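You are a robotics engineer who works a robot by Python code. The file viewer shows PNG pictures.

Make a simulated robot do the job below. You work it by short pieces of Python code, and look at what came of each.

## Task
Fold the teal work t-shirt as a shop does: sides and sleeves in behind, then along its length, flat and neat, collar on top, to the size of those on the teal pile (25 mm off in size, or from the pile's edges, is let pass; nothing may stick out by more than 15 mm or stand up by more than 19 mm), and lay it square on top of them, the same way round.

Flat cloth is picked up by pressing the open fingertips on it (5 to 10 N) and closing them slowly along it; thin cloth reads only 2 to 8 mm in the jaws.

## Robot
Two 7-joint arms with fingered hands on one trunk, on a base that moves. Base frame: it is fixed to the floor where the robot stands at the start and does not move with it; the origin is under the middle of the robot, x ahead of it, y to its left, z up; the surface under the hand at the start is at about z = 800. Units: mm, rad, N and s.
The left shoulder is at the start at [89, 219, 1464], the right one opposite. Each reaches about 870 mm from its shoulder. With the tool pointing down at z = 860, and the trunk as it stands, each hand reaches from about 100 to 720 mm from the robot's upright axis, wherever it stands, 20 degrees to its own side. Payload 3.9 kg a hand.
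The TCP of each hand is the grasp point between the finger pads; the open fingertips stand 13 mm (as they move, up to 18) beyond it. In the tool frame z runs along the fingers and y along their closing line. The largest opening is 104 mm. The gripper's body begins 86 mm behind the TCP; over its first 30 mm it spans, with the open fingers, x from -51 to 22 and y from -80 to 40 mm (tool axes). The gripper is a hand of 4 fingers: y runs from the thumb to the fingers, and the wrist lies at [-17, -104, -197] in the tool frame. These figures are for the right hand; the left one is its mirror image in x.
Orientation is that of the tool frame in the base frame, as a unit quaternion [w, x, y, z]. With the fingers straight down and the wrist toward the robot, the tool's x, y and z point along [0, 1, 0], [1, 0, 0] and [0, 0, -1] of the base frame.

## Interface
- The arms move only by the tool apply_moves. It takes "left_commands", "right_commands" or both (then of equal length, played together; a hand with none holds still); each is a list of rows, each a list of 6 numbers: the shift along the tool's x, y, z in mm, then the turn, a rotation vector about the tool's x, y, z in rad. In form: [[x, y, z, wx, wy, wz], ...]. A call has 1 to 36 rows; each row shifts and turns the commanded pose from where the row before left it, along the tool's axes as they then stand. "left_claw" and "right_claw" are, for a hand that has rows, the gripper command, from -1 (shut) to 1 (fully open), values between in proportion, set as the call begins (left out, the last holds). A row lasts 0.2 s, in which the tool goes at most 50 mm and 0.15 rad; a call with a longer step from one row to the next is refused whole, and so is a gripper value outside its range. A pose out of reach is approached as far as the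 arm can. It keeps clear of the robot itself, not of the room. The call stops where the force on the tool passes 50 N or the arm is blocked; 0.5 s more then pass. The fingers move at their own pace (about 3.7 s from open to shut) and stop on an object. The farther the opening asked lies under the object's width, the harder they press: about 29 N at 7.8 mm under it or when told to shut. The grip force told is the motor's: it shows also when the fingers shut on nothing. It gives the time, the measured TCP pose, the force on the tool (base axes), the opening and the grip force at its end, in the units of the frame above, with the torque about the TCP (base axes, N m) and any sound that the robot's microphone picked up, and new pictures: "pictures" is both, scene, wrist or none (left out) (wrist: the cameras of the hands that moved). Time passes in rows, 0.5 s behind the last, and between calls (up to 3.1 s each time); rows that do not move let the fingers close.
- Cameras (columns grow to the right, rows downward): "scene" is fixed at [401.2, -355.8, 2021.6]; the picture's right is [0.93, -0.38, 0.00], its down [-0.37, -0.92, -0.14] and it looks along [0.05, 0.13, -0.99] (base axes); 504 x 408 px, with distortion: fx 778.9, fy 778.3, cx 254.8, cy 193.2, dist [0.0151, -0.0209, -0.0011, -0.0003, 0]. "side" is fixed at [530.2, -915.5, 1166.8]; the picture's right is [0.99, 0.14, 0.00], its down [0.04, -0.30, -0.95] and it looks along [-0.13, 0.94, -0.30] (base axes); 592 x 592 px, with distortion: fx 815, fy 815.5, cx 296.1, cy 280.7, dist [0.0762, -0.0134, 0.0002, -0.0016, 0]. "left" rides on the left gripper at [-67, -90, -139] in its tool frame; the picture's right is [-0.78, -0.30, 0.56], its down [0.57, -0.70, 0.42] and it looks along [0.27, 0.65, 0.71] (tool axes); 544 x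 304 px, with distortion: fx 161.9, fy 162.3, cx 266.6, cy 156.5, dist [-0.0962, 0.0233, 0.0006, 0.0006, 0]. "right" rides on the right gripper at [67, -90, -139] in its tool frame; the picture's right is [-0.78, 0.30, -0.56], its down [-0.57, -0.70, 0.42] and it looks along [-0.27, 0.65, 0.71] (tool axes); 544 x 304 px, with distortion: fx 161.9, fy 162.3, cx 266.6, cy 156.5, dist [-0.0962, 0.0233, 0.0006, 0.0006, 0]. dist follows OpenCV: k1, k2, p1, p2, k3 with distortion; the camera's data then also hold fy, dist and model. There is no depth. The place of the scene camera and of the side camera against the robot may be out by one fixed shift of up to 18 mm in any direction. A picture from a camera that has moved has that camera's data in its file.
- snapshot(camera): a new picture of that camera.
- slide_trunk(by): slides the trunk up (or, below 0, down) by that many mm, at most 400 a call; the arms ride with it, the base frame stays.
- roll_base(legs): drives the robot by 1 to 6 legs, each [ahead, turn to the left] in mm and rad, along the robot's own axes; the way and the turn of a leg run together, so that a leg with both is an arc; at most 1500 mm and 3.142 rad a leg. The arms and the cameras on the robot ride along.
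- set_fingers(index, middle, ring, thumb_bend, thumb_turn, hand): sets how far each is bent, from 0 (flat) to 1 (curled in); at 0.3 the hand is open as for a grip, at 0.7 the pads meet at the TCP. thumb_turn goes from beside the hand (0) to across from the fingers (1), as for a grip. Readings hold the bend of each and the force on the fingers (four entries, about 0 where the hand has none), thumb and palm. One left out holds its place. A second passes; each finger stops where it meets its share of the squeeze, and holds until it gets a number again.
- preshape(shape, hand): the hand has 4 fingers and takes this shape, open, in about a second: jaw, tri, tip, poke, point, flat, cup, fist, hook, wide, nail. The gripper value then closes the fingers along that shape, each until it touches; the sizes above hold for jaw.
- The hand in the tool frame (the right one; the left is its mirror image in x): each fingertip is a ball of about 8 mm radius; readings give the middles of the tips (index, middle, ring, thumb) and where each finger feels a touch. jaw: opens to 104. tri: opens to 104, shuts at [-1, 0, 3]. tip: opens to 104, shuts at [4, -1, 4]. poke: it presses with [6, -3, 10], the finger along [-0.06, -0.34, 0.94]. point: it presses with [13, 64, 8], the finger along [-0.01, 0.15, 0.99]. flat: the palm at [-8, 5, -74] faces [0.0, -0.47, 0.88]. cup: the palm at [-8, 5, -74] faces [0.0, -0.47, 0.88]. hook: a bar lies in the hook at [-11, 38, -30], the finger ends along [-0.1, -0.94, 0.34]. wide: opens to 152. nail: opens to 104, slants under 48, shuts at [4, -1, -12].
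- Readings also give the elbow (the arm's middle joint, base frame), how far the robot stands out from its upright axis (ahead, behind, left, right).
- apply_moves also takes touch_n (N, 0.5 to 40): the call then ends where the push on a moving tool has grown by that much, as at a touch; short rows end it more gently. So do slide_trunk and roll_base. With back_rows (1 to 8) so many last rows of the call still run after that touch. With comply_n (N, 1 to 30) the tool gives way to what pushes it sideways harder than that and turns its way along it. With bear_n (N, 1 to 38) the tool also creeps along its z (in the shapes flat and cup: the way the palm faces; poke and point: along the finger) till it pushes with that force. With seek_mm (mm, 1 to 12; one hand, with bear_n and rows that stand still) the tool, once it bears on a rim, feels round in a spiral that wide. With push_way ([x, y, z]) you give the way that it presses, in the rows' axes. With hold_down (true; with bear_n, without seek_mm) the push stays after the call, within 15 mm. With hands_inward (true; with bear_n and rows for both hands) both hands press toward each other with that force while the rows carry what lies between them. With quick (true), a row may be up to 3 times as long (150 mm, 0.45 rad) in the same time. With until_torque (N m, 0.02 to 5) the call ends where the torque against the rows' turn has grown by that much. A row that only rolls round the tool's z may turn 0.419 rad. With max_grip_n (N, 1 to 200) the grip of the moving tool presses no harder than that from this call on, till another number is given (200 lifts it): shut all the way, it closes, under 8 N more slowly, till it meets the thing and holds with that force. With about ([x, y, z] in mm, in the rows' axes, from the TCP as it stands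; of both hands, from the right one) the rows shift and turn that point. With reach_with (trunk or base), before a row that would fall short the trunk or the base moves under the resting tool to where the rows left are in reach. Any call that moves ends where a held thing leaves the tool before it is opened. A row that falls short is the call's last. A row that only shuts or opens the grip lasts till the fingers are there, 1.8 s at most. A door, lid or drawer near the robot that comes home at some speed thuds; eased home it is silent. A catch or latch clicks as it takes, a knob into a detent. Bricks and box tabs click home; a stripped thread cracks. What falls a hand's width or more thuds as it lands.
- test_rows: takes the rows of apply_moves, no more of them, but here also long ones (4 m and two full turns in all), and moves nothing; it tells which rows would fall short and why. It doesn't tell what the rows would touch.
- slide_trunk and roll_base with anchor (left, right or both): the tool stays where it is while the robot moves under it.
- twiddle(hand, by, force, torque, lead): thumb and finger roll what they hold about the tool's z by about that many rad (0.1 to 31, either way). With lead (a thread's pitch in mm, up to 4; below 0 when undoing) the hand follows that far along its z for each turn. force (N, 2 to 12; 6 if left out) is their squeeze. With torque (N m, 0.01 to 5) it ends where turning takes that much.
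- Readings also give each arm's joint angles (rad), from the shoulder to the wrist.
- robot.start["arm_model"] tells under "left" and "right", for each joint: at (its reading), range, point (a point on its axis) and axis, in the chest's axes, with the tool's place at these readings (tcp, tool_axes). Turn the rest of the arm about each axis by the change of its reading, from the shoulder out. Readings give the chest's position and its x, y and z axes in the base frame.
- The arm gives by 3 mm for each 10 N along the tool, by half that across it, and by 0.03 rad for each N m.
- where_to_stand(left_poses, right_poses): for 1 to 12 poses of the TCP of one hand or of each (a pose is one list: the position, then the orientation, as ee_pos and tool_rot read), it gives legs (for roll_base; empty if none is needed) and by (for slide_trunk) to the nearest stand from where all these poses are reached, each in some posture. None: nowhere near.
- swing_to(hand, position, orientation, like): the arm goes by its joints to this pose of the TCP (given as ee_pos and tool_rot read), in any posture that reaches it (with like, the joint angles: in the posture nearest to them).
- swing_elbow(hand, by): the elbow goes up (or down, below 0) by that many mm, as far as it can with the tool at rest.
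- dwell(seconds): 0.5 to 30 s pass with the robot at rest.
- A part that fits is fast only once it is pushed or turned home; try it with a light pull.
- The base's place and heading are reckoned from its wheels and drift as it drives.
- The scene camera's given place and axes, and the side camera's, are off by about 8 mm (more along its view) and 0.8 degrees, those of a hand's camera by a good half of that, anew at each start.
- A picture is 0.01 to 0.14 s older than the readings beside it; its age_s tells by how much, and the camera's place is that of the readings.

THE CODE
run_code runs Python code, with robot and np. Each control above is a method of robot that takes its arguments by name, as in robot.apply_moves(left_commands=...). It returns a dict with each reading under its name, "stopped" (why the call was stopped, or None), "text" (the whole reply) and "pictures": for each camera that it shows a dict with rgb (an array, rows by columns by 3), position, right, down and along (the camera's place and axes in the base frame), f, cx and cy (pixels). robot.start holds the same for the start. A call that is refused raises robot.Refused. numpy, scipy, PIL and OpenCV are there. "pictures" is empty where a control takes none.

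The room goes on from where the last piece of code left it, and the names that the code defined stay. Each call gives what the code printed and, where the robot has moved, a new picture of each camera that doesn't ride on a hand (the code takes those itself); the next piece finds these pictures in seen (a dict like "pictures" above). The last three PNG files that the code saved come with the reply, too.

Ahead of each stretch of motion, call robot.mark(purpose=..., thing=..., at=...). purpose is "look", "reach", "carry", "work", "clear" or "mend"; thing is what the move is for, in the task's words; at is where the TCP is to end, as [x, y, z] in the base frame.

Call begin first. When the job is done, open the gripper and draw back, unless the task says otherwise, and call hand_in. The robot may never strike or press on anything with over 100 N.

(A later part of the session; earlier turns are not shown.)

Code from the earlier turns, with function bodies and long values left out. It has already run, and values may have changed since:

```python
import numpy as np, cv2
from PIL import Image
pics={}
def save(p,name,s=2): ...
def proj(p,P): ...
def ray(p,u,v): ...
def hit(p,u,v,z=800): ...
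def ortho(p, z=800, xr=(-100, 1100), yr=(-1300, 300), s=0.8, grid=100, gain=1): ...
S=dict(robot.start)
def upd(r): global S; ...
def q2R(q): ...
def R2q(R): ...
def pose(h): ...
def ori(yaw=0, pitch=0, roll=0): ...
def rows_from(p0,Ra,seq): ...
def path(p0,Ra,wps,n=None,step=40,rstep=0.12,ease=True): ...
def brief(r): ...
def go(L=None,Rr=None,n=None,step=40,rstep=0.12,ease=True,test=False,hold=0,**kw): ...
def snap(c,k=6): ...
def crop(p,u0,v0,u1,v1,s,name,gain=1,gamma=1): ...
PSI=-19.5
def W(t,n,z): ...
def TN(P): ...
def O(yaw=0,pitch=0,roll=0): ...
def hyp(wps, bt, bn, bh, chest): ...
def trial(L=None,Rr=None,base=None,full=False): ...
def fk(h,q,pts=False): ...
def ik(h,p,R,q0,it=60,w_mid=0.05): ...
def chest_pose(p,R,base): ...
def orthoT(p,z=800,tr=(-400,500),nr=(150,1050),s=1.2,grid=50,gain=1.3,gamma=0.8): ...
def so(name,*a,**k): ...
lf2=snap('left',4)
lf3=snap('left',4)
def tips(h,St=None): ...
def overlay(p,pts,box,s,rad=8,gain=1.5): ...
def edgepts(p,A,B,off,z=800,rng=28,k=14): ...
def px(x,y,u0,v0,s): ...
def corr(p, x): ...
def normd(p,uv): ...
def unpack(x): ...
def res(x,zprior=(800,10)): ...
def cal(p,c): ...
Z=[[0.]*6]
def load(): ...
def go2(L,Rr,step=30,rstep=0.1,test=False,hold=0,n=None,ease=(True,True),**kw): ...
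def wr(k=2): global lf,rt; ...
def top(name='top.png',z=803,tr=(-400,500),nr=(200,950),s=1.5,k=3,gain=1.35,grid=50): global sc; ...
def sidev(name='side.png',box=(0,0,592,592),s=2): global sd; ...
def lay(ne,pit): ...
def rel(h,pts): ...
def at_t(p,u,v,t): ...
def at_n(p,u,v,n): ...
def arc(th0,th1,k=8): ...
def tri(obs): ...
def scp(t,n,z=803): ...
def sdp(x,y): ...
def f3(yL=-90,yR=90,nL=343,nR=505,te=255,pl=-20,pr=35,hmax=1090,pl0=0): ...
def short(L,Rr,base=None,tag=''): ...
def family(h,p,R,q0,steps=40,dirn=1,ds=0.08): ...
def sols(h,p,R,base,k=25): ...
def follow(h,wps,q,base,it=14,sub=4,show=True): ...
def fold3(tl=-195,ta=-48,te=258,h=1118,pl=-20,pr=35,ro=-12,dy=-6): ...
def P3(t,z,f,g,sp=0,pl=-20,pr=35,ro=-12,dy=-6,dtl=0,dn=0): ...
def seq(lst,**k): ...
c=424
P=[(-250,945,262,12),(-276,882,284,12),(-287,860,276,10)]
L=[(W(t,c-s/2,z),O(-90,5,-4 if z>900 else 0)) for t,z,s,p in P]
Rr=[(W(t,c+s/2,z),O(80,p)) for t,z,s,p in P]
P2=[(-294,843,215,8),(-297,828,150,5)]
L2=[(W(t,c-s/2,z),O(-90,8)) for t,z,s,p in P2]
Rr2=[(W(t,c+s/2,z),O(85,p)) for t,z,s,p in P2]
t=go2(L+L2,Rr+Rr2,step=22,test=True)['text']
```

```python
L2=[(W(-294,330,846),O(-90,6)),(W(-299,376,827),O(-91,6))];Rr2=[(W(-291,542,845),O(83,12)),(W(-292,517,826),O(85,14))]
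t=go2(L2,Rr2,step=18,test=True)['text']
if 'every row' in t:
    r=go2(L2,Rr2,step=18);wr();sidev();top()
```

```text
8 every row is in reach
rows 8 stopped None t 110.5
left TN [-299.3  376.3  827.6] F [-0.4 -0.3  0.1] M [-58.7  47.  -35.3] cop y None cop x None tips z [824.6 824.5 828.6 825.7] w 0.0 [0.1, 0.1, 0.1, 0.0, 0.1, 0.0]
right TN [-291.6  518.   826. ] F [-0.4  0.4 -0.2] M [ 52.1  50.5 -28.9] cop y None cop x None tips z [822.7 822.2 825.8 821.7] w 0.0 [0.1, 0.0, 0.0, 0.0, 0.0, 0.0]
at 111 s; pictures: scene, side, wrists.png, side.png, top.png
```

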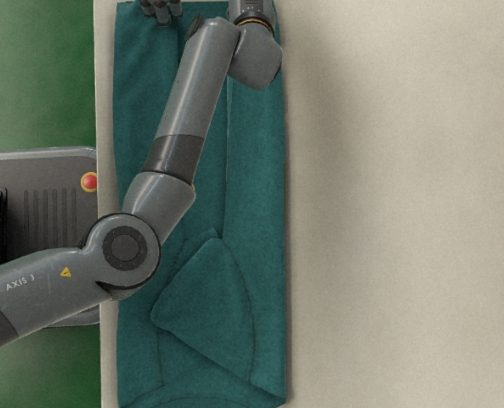

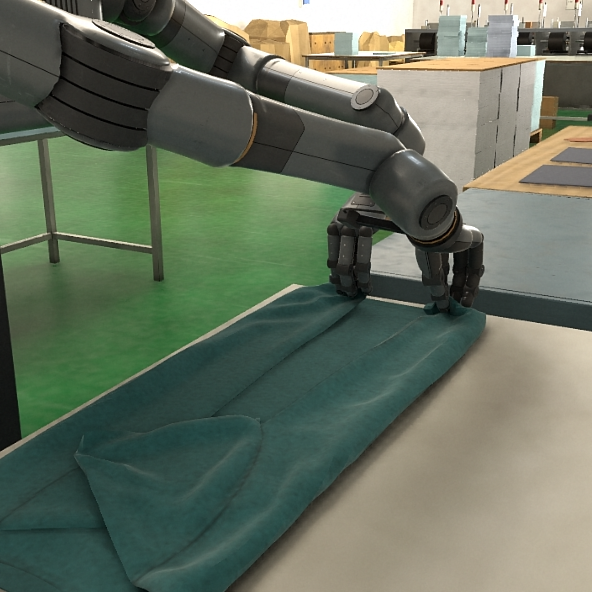

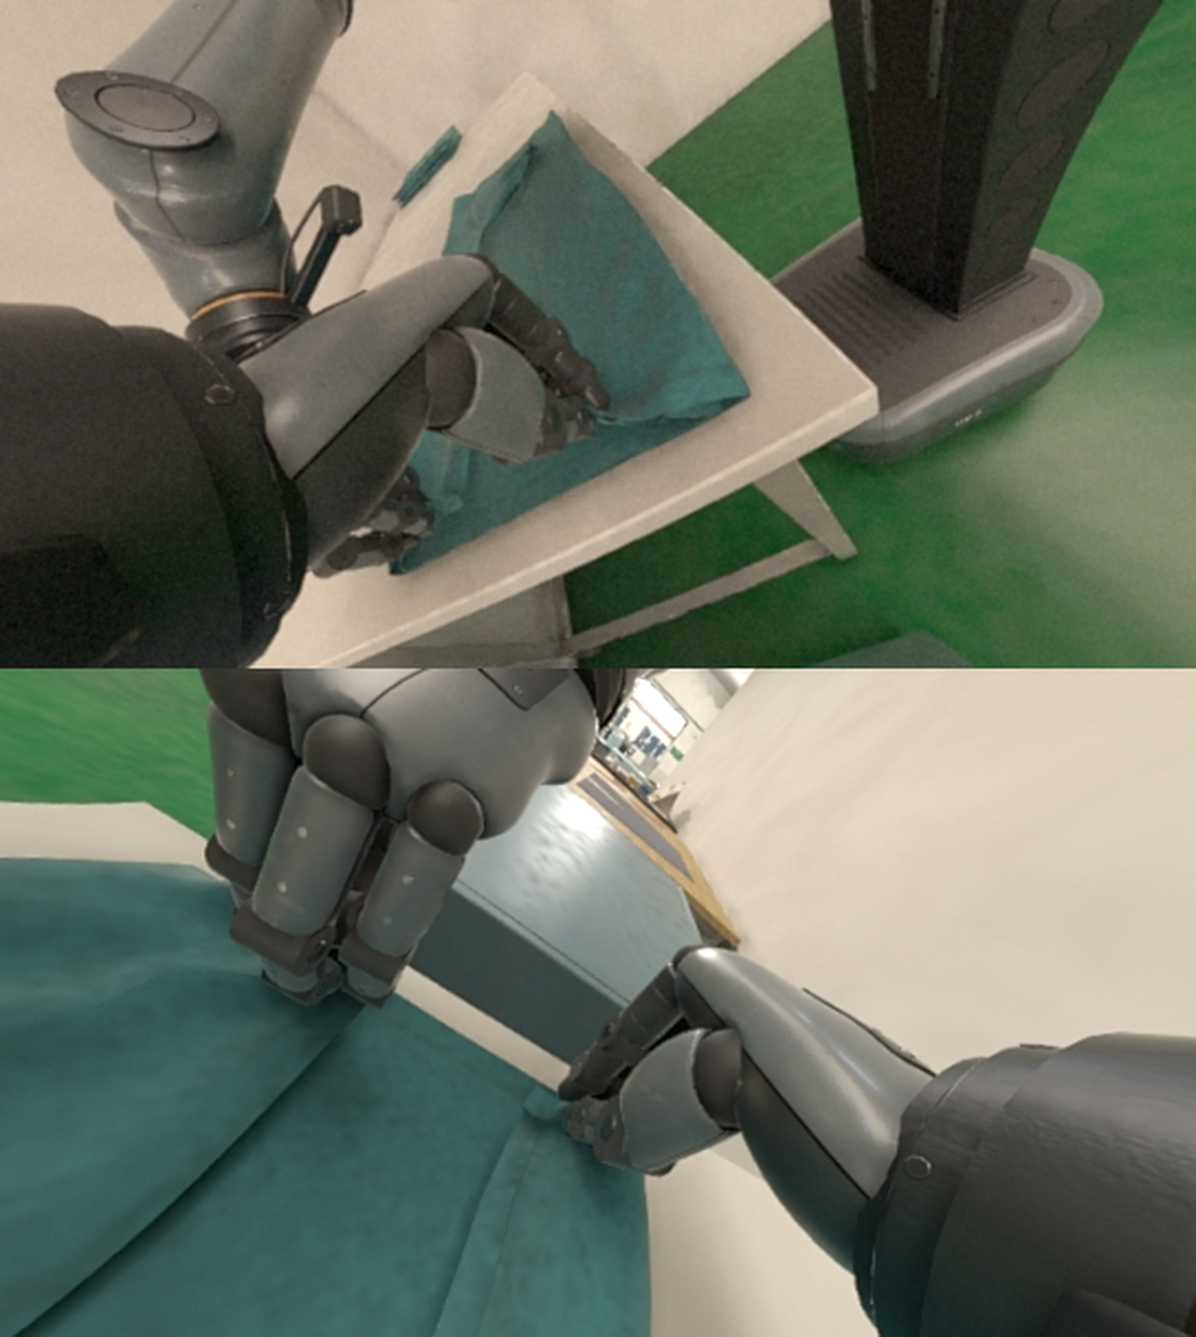

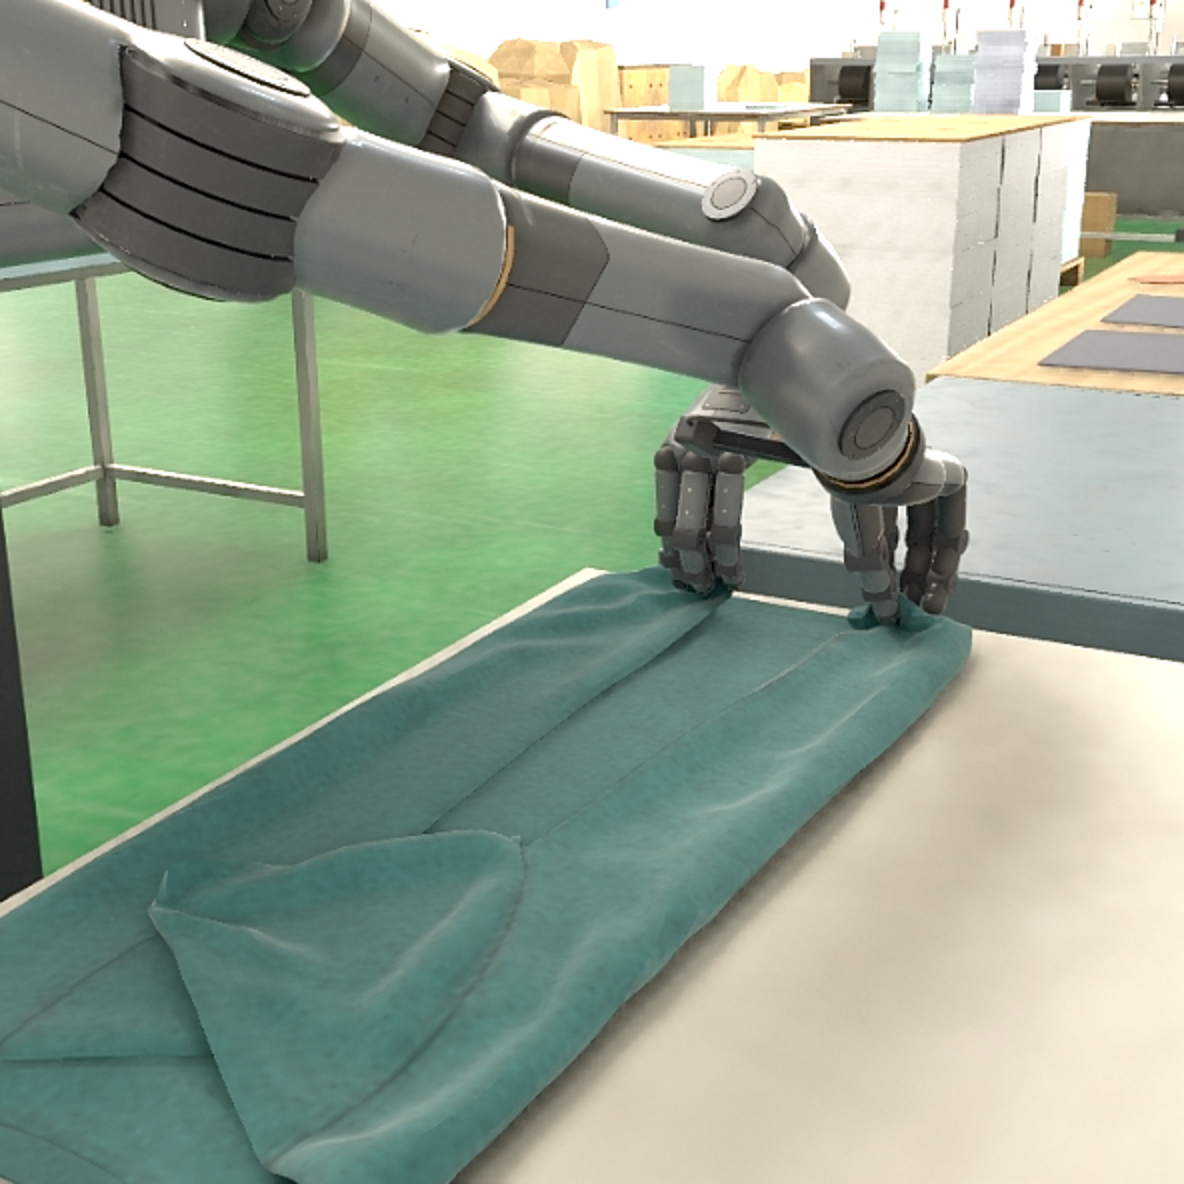

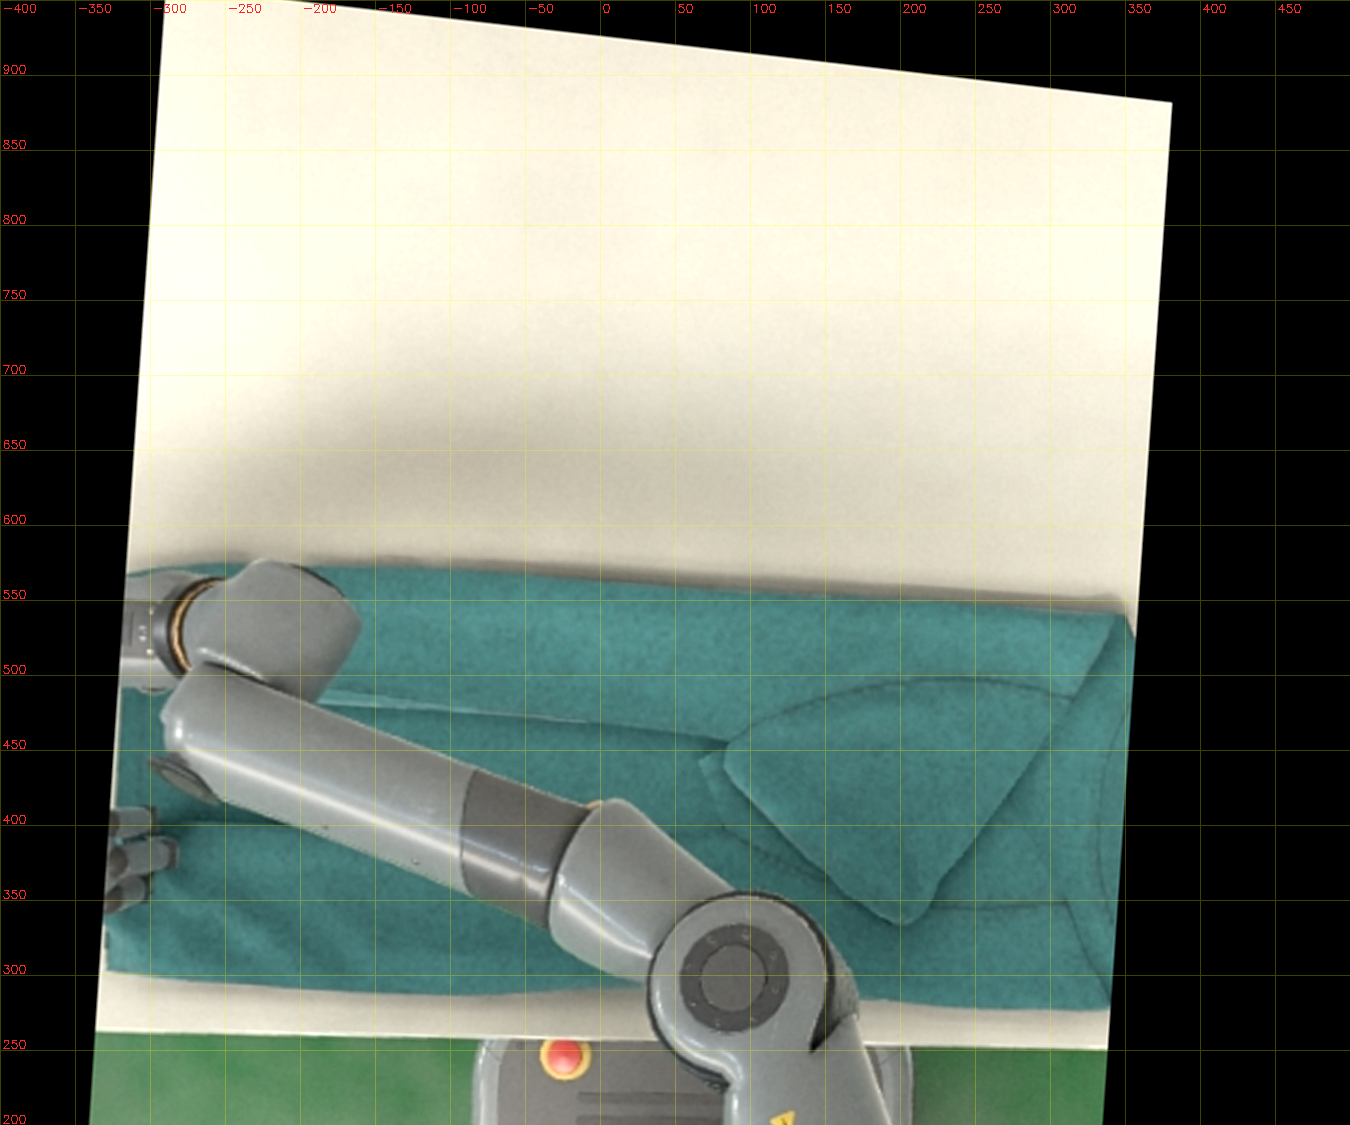

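```python
L2=[(W(-306,390,824),O(-91,6))];Rr2=[(W(-298,504,823),O(86,14))]
t=go2(L2,Rr2,n=3,test=True)['text']
if 'every row' in t:
    r=go2(L2,Rr2,n=3);wr();top()
```

```text
3 every row is in reach
rows 3 stopped None t 111.5
left TN [-305.9  389.2  823.5] F [-0.4 -0.1 -0.1] M [-75.1  31.1 -26.4] cop y None cop x None tips z [820.5 820.2 824.1 821.5] w 0.0 [0.0, 0.1, 0.0, 0.1, 0.0, 0.0]
right TN [-298.3  503.5  823. ] F [-0.7  0.2 -0.1] M [ 36.8  73.2 -43.4] cop y None cop x None tips z [819.7 819.3 822.8 818.6] w 0.0 [0.0, 0.1, 0.0, 0.0, 0.0, 0.0]
at 112 s; pictures: scene, side, wrists.png, top.png
```

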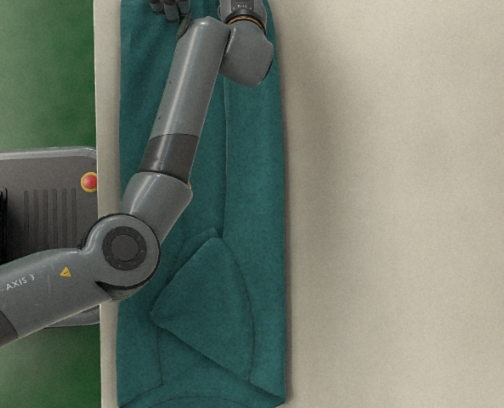

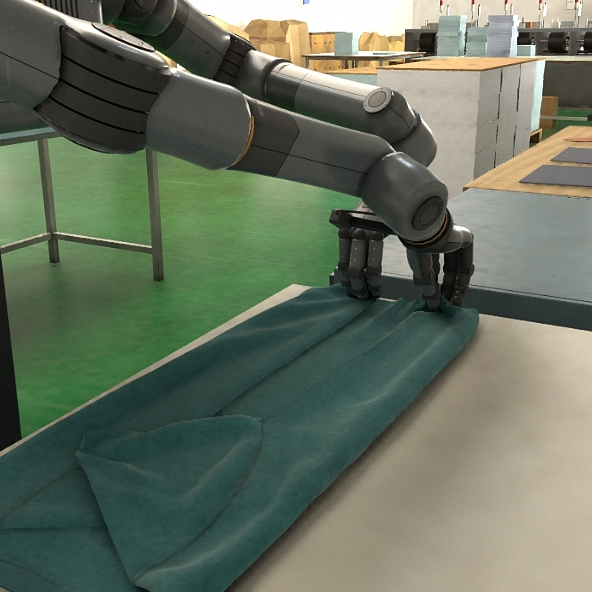

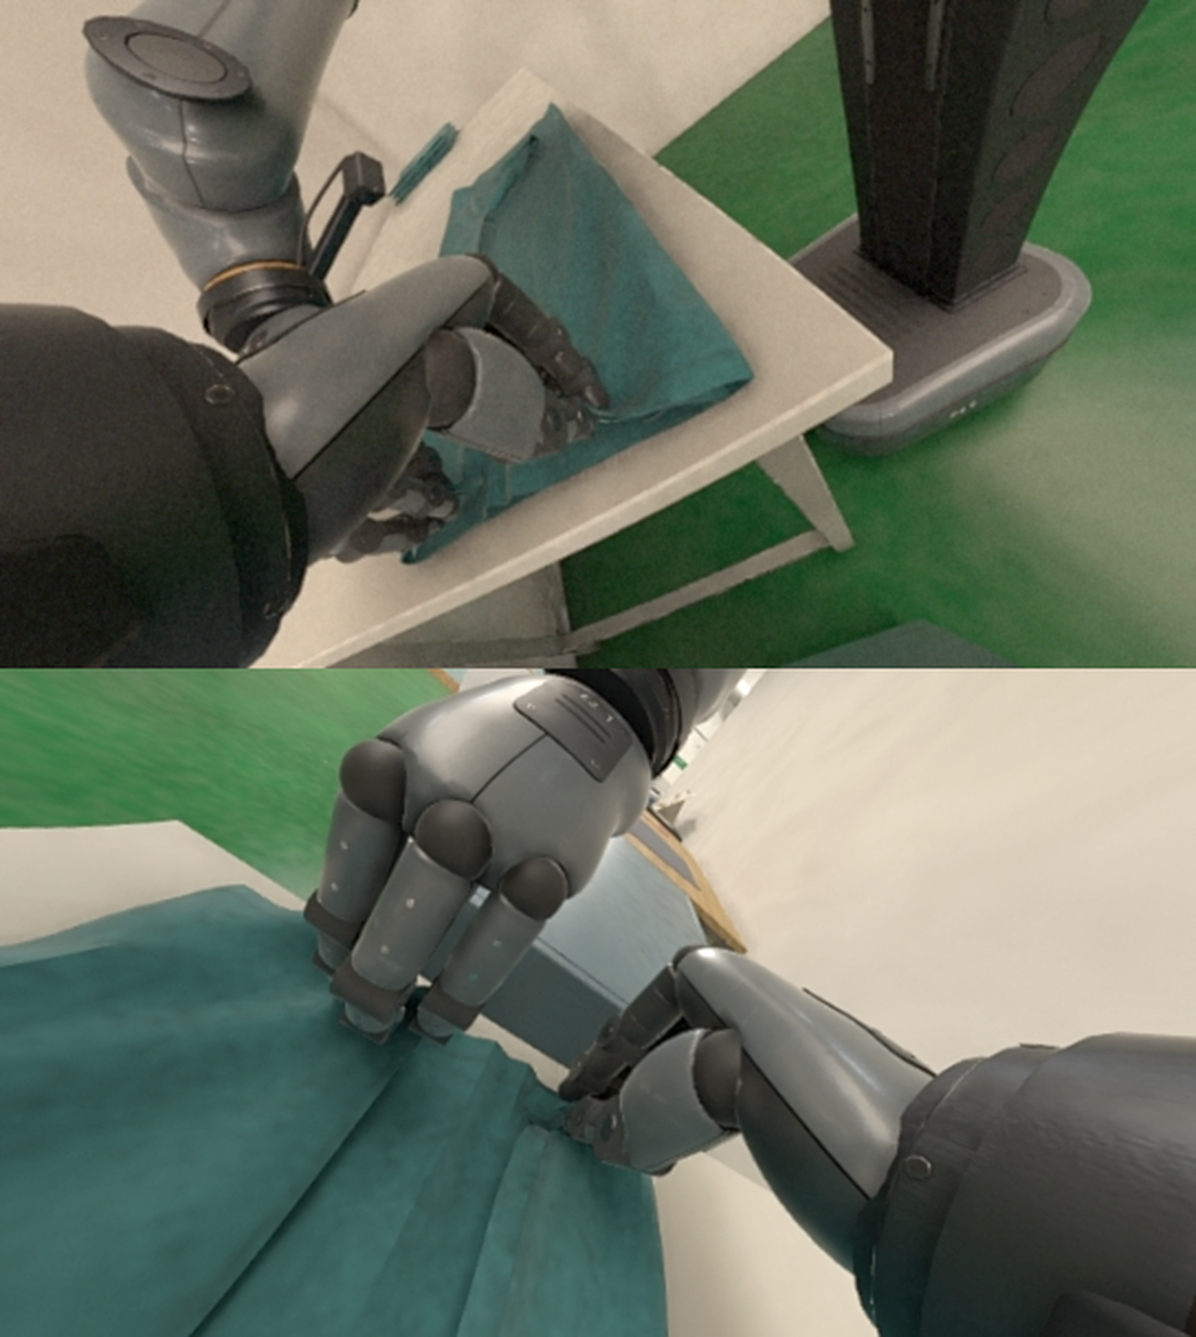

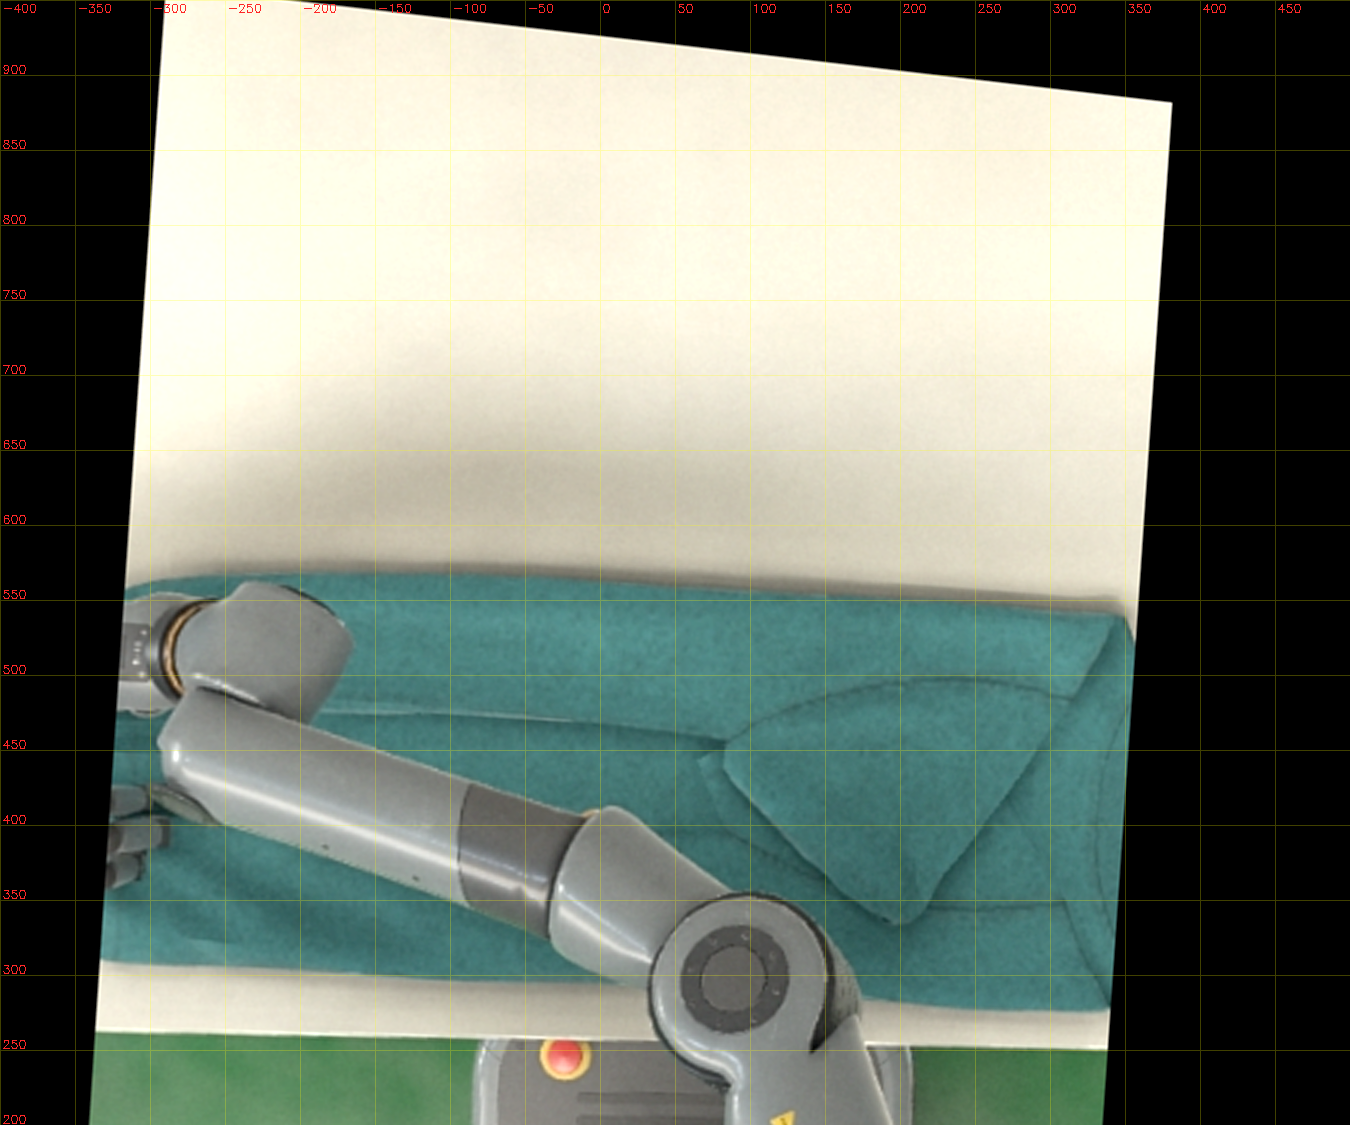

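```python
L=[(W(-307,388,832),O(-91,6)),(W(-308,385,852),O(-89,6)),(W(-300,382,880),O(-84,6))]
Rr=[(W(-298,505,832),O(86,14)),(W(-292,508,852),O(84,14)),(W(-270,514,880),O(80,13))]
a=dict(left_commands=Z*4+rel('left',L),right_commands=Z*4+rel('right',Rr))
t=robot.test_rows(**a)['text'];print(t)
if 'every row' in t:
    robot.mark(purpose='clear',thing='teal work t-shirt, hem',at=[float(x) for x in Rr[-1][0]])
    r=upd(robot.apply_moves(**a,left_claw=-0.4,right_claw=-0.4));brief(r);wr();sidev('side.png',(250,200,592,400),4)
    print(S['left_joint angles'],S['right_joint angles'])
```

```text
every row is in reach
left fingertips at the last pose, as now bent (base frame): [[452.0, 151.0, 876.0], [468.0, 142.0, 877.0], [489.0, 146.0, 880.0], [464.0, 156.0, 878.0]]
right fingertips at the last pose, as now bent (base frame): [[570.0, 87.0, 876.0], [586.0, 80.0, 876.0], [601.0, 69.0, 879.0], [572.0, 72.0, 876.0]]
stopped: None
left pos [459.4 155.1 879.4] F [0.1, 0.4, -0.2] w 31.5 gf 0.1
right pos [574.9  82.5 880.2] F [0.7, 0.3, -0.1] w 30.8 gf 0.0
base [-0.3, -0.3, -0.352] chest [0.6, 0.3, 1221.1] t 115.1
[-0.316, 1.281, 0.047, 2.131, 1.901, -1.148, -1.211] [1.414, 0.19, -1.641, 1.323, 1.407, -0.309, 0.082]
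at 115 s; pictures: scene, side, wrists.png, side.png
```

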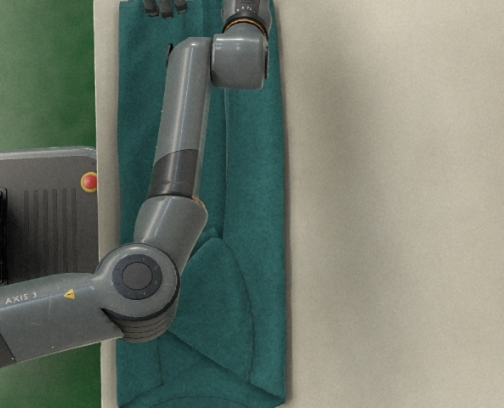

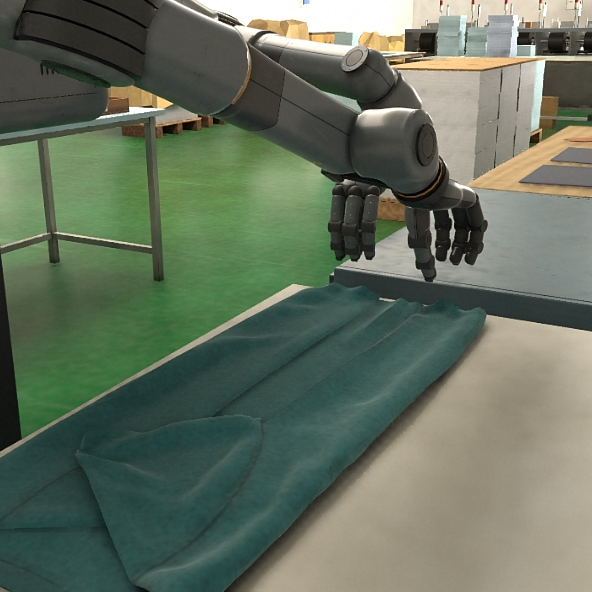

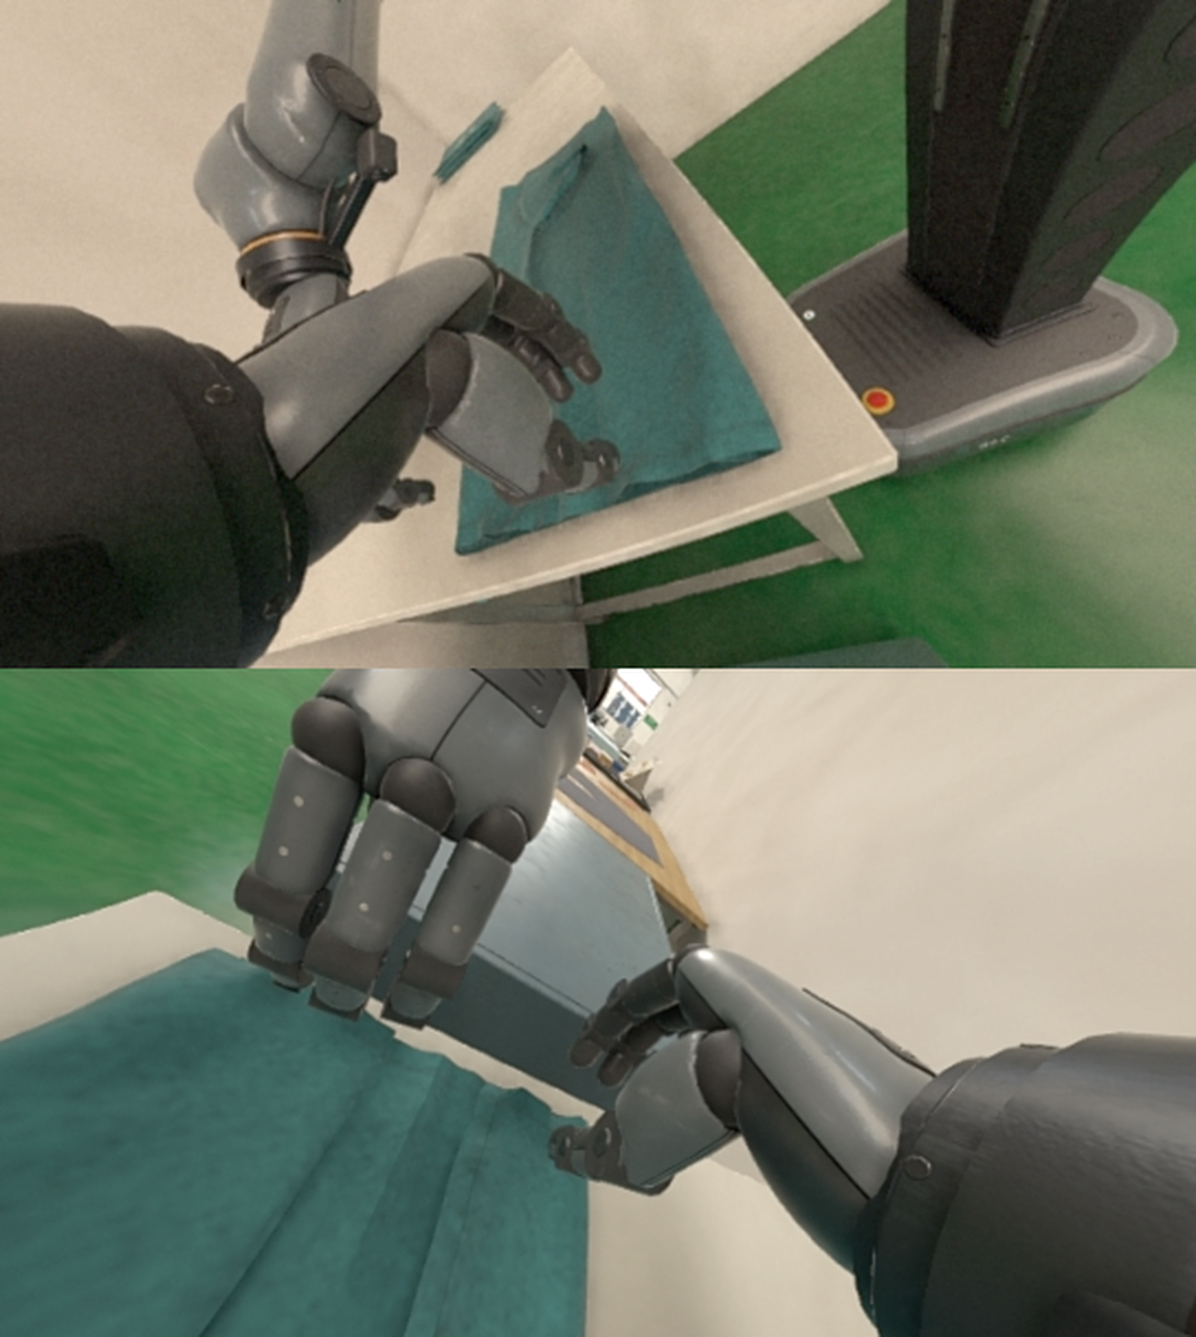

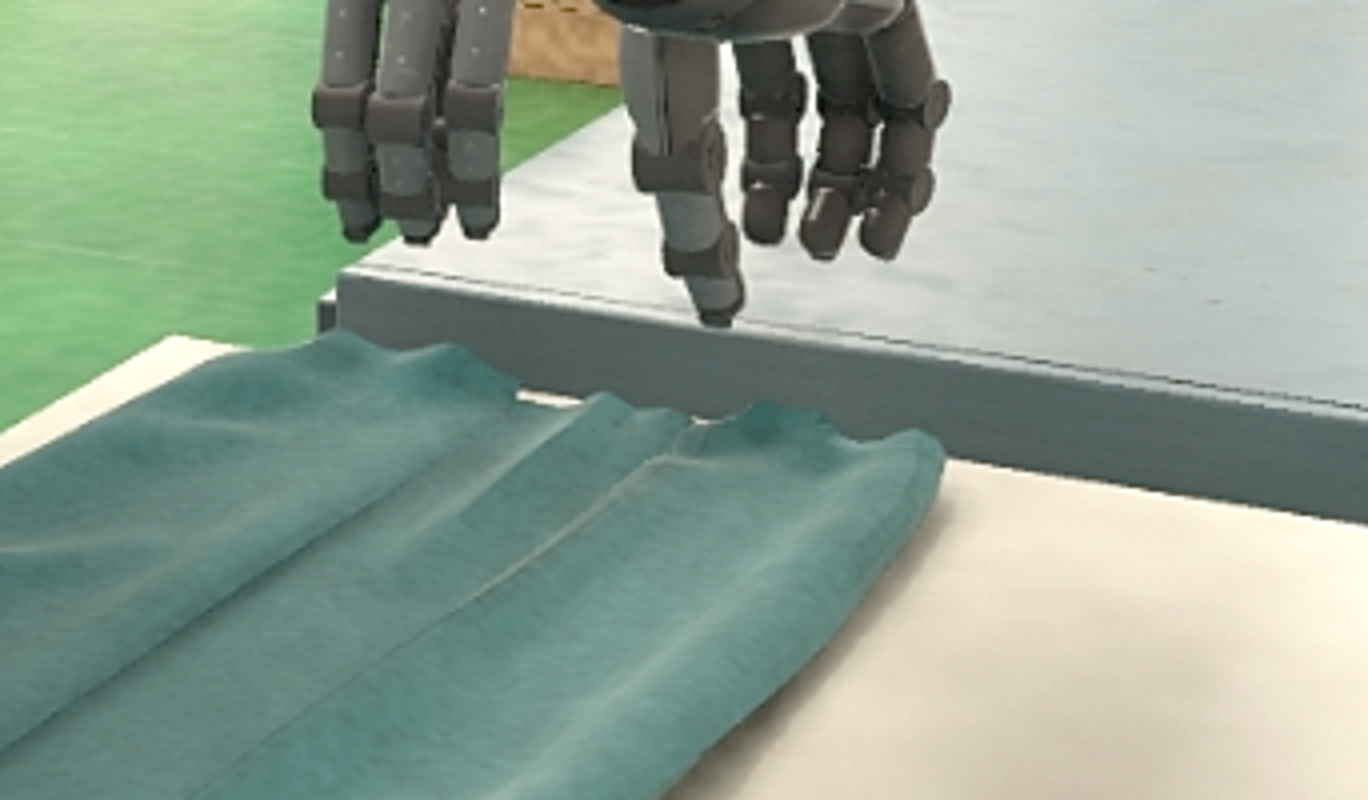

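```python
so('a.png',lf,806,(-380,-130),(240,620),3,gain=1.3,grid=20)
def rp(f,r,z,yaw=0,pitch=0):
    # pose relative to the robot as it stands: f ahead, r to the right
    x,y,h=S['robot x, y, heading'];return (np.array([x+f*np.cos(h)+r*np.sin(h),y+f*np.sin(h)-r*np.cos(h),z]),ori(np.degrees(h)+yaw,pitch))
L0=[rp(430,-200,905,-60,6),rp(500,30,915,-30,4),rp(520,215,915,-4,0)]
R0w=[rp(560,-40,910,50,10),rp(560,260,915,22,4),rp(530,450,915,0,0)]
go2(L0,R0w,step=42,rstep=0.12,test=True)
for dz in(0,60):
  for lat in(215,245):
    for f0 in(540,570,600):
        short(L0+[rp(f0,lat,812+dz,0,-3)],R0w+[rp(f0,lat+240,812+dz,0,-3)],tag='start dz%d lat%d f%d'%(dz,lat,f0))
    for f1,pit in((400,35),(370,30),(340,25)):
        short(L0+[rp(600,lat-25,1030+dz,0,20),rp(f1,lat-35,835+dz,0,pit)],R0w+[rp(600,lat+240,1030+dz,0,20),rp(f1,lat+230,835+dz,0,pit)],tag='end dz%d lat%d f%d'%(dz,lat,f1))
```

```text
20 every row is in reach
start dz0 lat215 f540 None every row is in reach
start dz0 lat215 f570 None every row is in reach
start dz0 lat215 f600 None every row is in reach
end dz0 lat215 f400 None every row is in reach
end dz0 lat215 f370 None every row is in reach
end dz0 lat215 f340 None every row is in reach
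start dz0 lat245 f540 None every row is in reach
start dz0 lat245 f570 None left: row 4 (row 4: the arm would meet the robot's body; short by 14.0 mm and 0.017 rad
start dz0 lat245 f600 None left: row 4 (row 4: the arm would meet the robot's body; short by 32.0 mm and 0.017 rad
end dz0 lat245 f400 None every row is in reach
end dz0 lat245 f370 None every row is in reach
end dz0 lat245 f340 None every row is in reach
start dz60 lat215 f540 None every row is in reach
start dz60 lat215 f570 None every row is in reach
start dz60 lat215 f600 None every row is in reach
end dz60 lat215 f400 None every row is in reach
end dz60 lat215 f370 None every row is in reach
end dz60 lat215 f340 None every row is in reach
start dz60 lat245 f540 None every row is in reach
start dz60 lat245 f570 None every row is in reach
start dz60 lat245 f600 None left: row 4 (row 4: the arm would meet the robot's body; short by 12.0 mm and 0.017 rad
end dz60 lat245 f400 None every row is in reach
end dz60 lat245 f370 None every row is in reach
end dz60 lat245 f340 None every row is in reach
at 115 s; pictures: scene, side, a.png
```

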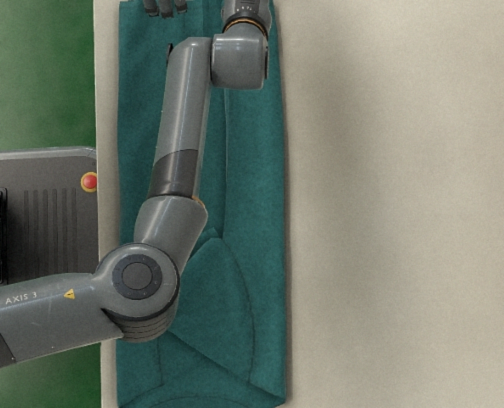

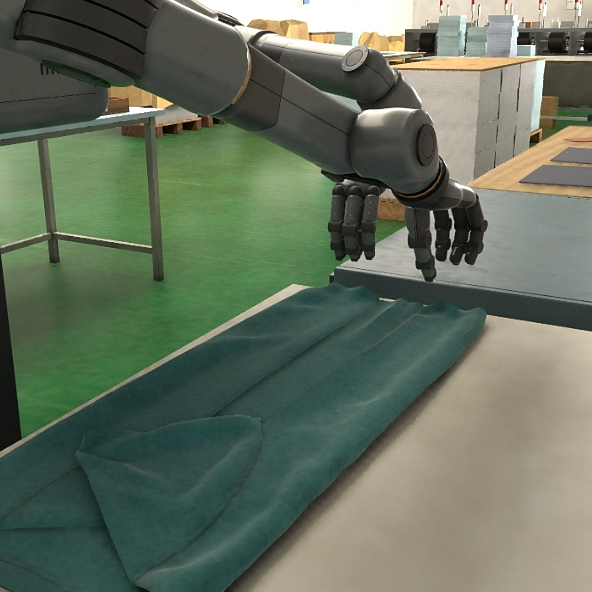

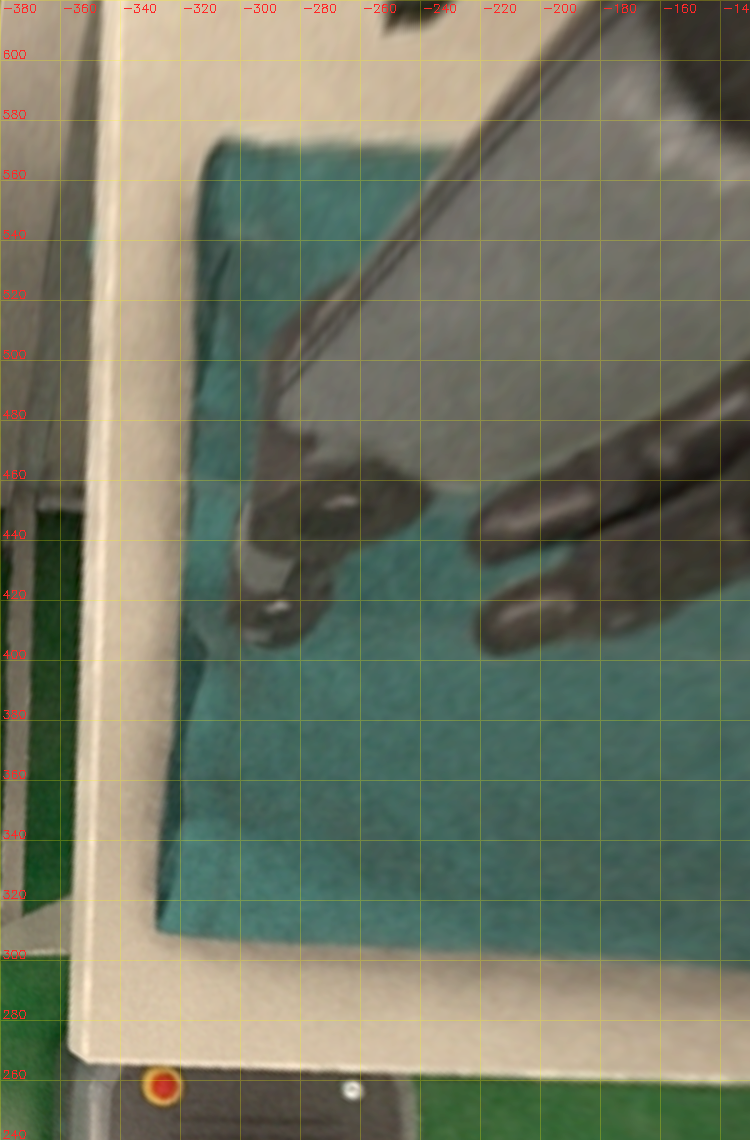

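```python
print('cabinet corner',tri([(sd,np.array([250+340/4,200+268/4])),(rt,np.array([232/2.2,127/2.2]))]) if False else '')
cab=[at_t(sd,335,267,t) for t in(-450,-500,-550,-600)];print(cab)
d=ray(lf3,598/2.5,585/2.5)
print(tri([(sd,np.array([335,267.])),(cal(lf,'left') if False else lf,np.array([0,0.]))]) if False else '')
pr=cal(pics['right'],'right')
Image.fromarray(orthoT(cal(lf2,'left'),800,(-700,-250),(300,1100),1.2)).save('a.png')
Image.fromarray(orthoT(cal(lf3,'left'),800,(-700,-250),(300,1100),1.2)).save('b.png')
```

```text
cabinet corner 
[array([-450. ,  285.8,  795. ]), array([-500. ,  262.8,  778.3]), array([-550. ,  239.7,  761.6]), array([-600. ,  216.7,  744.9])]
at 115 s; pictures: a.png, b.png
```

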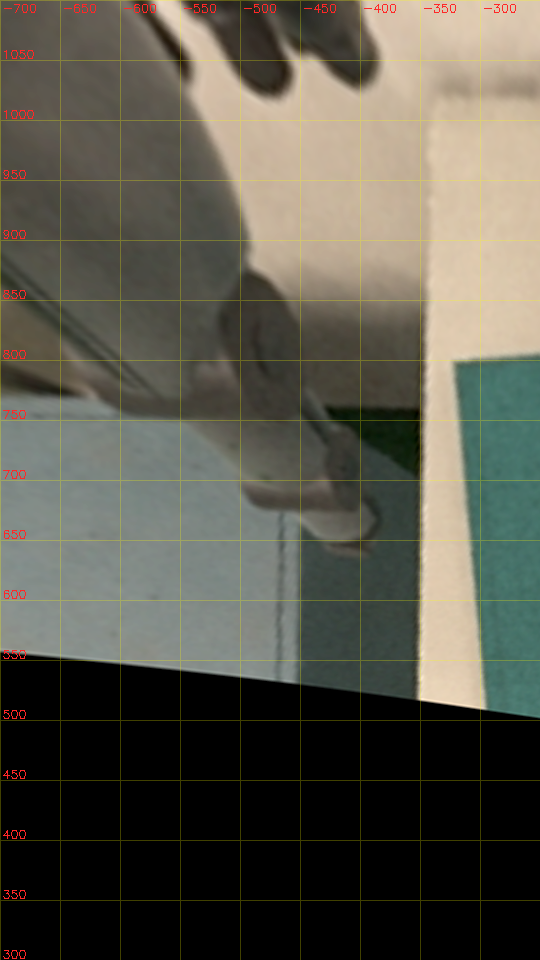

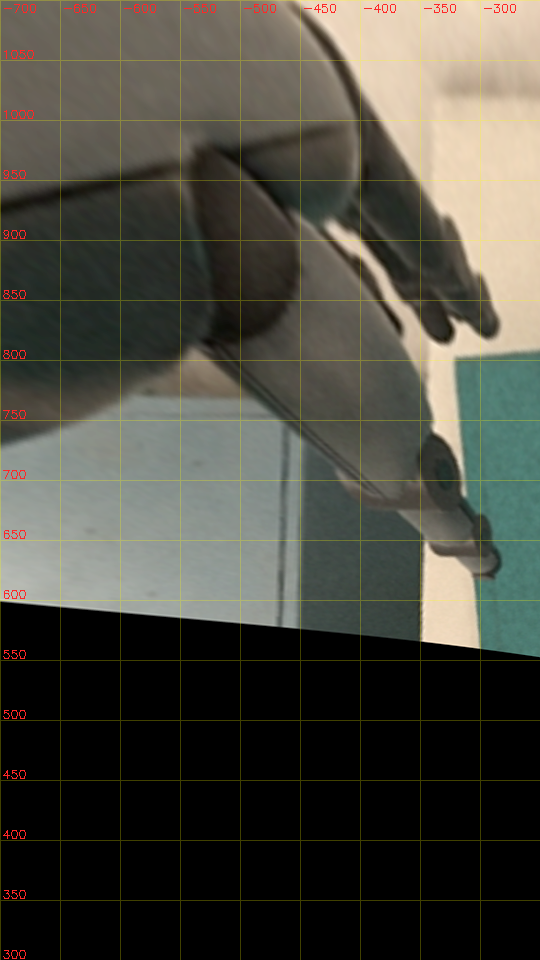

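```python
robot.mark(purpose='reach',thing='teal work t-shirt, the two corners of the hem',at=[float(x) for x in W(-302,556,814)])
r=go2(L0,R0w,step=42,rstep=0.12)
top();sc_pre=sc
r=upd(robot.roll_base(legs=[[83,0],[0,1.535],[-262,0]]));brief(r)
def bs():
    x,y,h=S['robot x, y, heading'];b=TN(np.array([x,y,0.]));print('base t,n',b[:2],'heading',round(np.degrees(h)-PSI,1),'chest',S['chest position'][2]);return b[0],b[1],np.degrees(h)-PSI
bs();load();wr()
so('a.png',lf,806,(-400,0),(240,620),2.4,gain=1.3,grid=20);so('b.png',rt,806,(-400,0),(240,620),2.4,gain=1.3,grid=20)
Image.fromarray(np.hstack([np.array(Image.open('a.png')),np.array(Image.open('b.png'))])).save('a.png')
import os;os.remove('b.png')
```

```text
rows 20 stopped None t 120.3
left TN [220.9 521.  915.8] F [ 0.2 -0.3  0. ] M [-56.9 -29.4   0.4] cop y None cop x None tips z [911.1 911.1 915.5 912.5] w 31.5 [0.1, 0.0, 0.0, 0.0, 0.0, 0.0]
right TN [456.6 524.6 915.2] F [0.4 0.1 0.2] M [ -4.5 -41.   20.1] cop y None cop x None tips z [911.7 911.9 916.  912.3] w 30.8 [0.0, 0.0, 0.1, 0.1, 0.0, 0.0]
stopped: None
left pos [367.9 148.7 916.3] F [-0.5, 0.0, 0.1] w 31.5 gf 0.0
right pos [593.2  76.2 915.8] F [-0.3, -0.1, 0.1] w 30.8 gf 0.1
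base [-10.2, -273.7, 1.234] chest [-7.5, -274.5, 1221.4] t 127.0
base t,n [261.4  81.7] heading 90.2 chest 1221.4
left TN [-263.   297.2  916.3] F [ 0.5 -0.2 -0.1] M [-27.4 -64.4  29.9] cop y None cop x None tips z [911.7 911.7 916.2 912.8] w 31.5 [0.1, 0.0, 0.0, 0.1, 0.0, 0.1]
right TN [-269.8  533.7  915.8] F [ 0.3 -0.2 -0.1] M [-19.4 -25.   10. ] cop y None cop x None tips z [912.3 912.6 916.6 912.9] w 30.8 [0.1, 0.0, 0.1, 0.0, 0.1, 0.0]
at 127 s; pictures: scene, side, top.png, wrists.png, a.png
```

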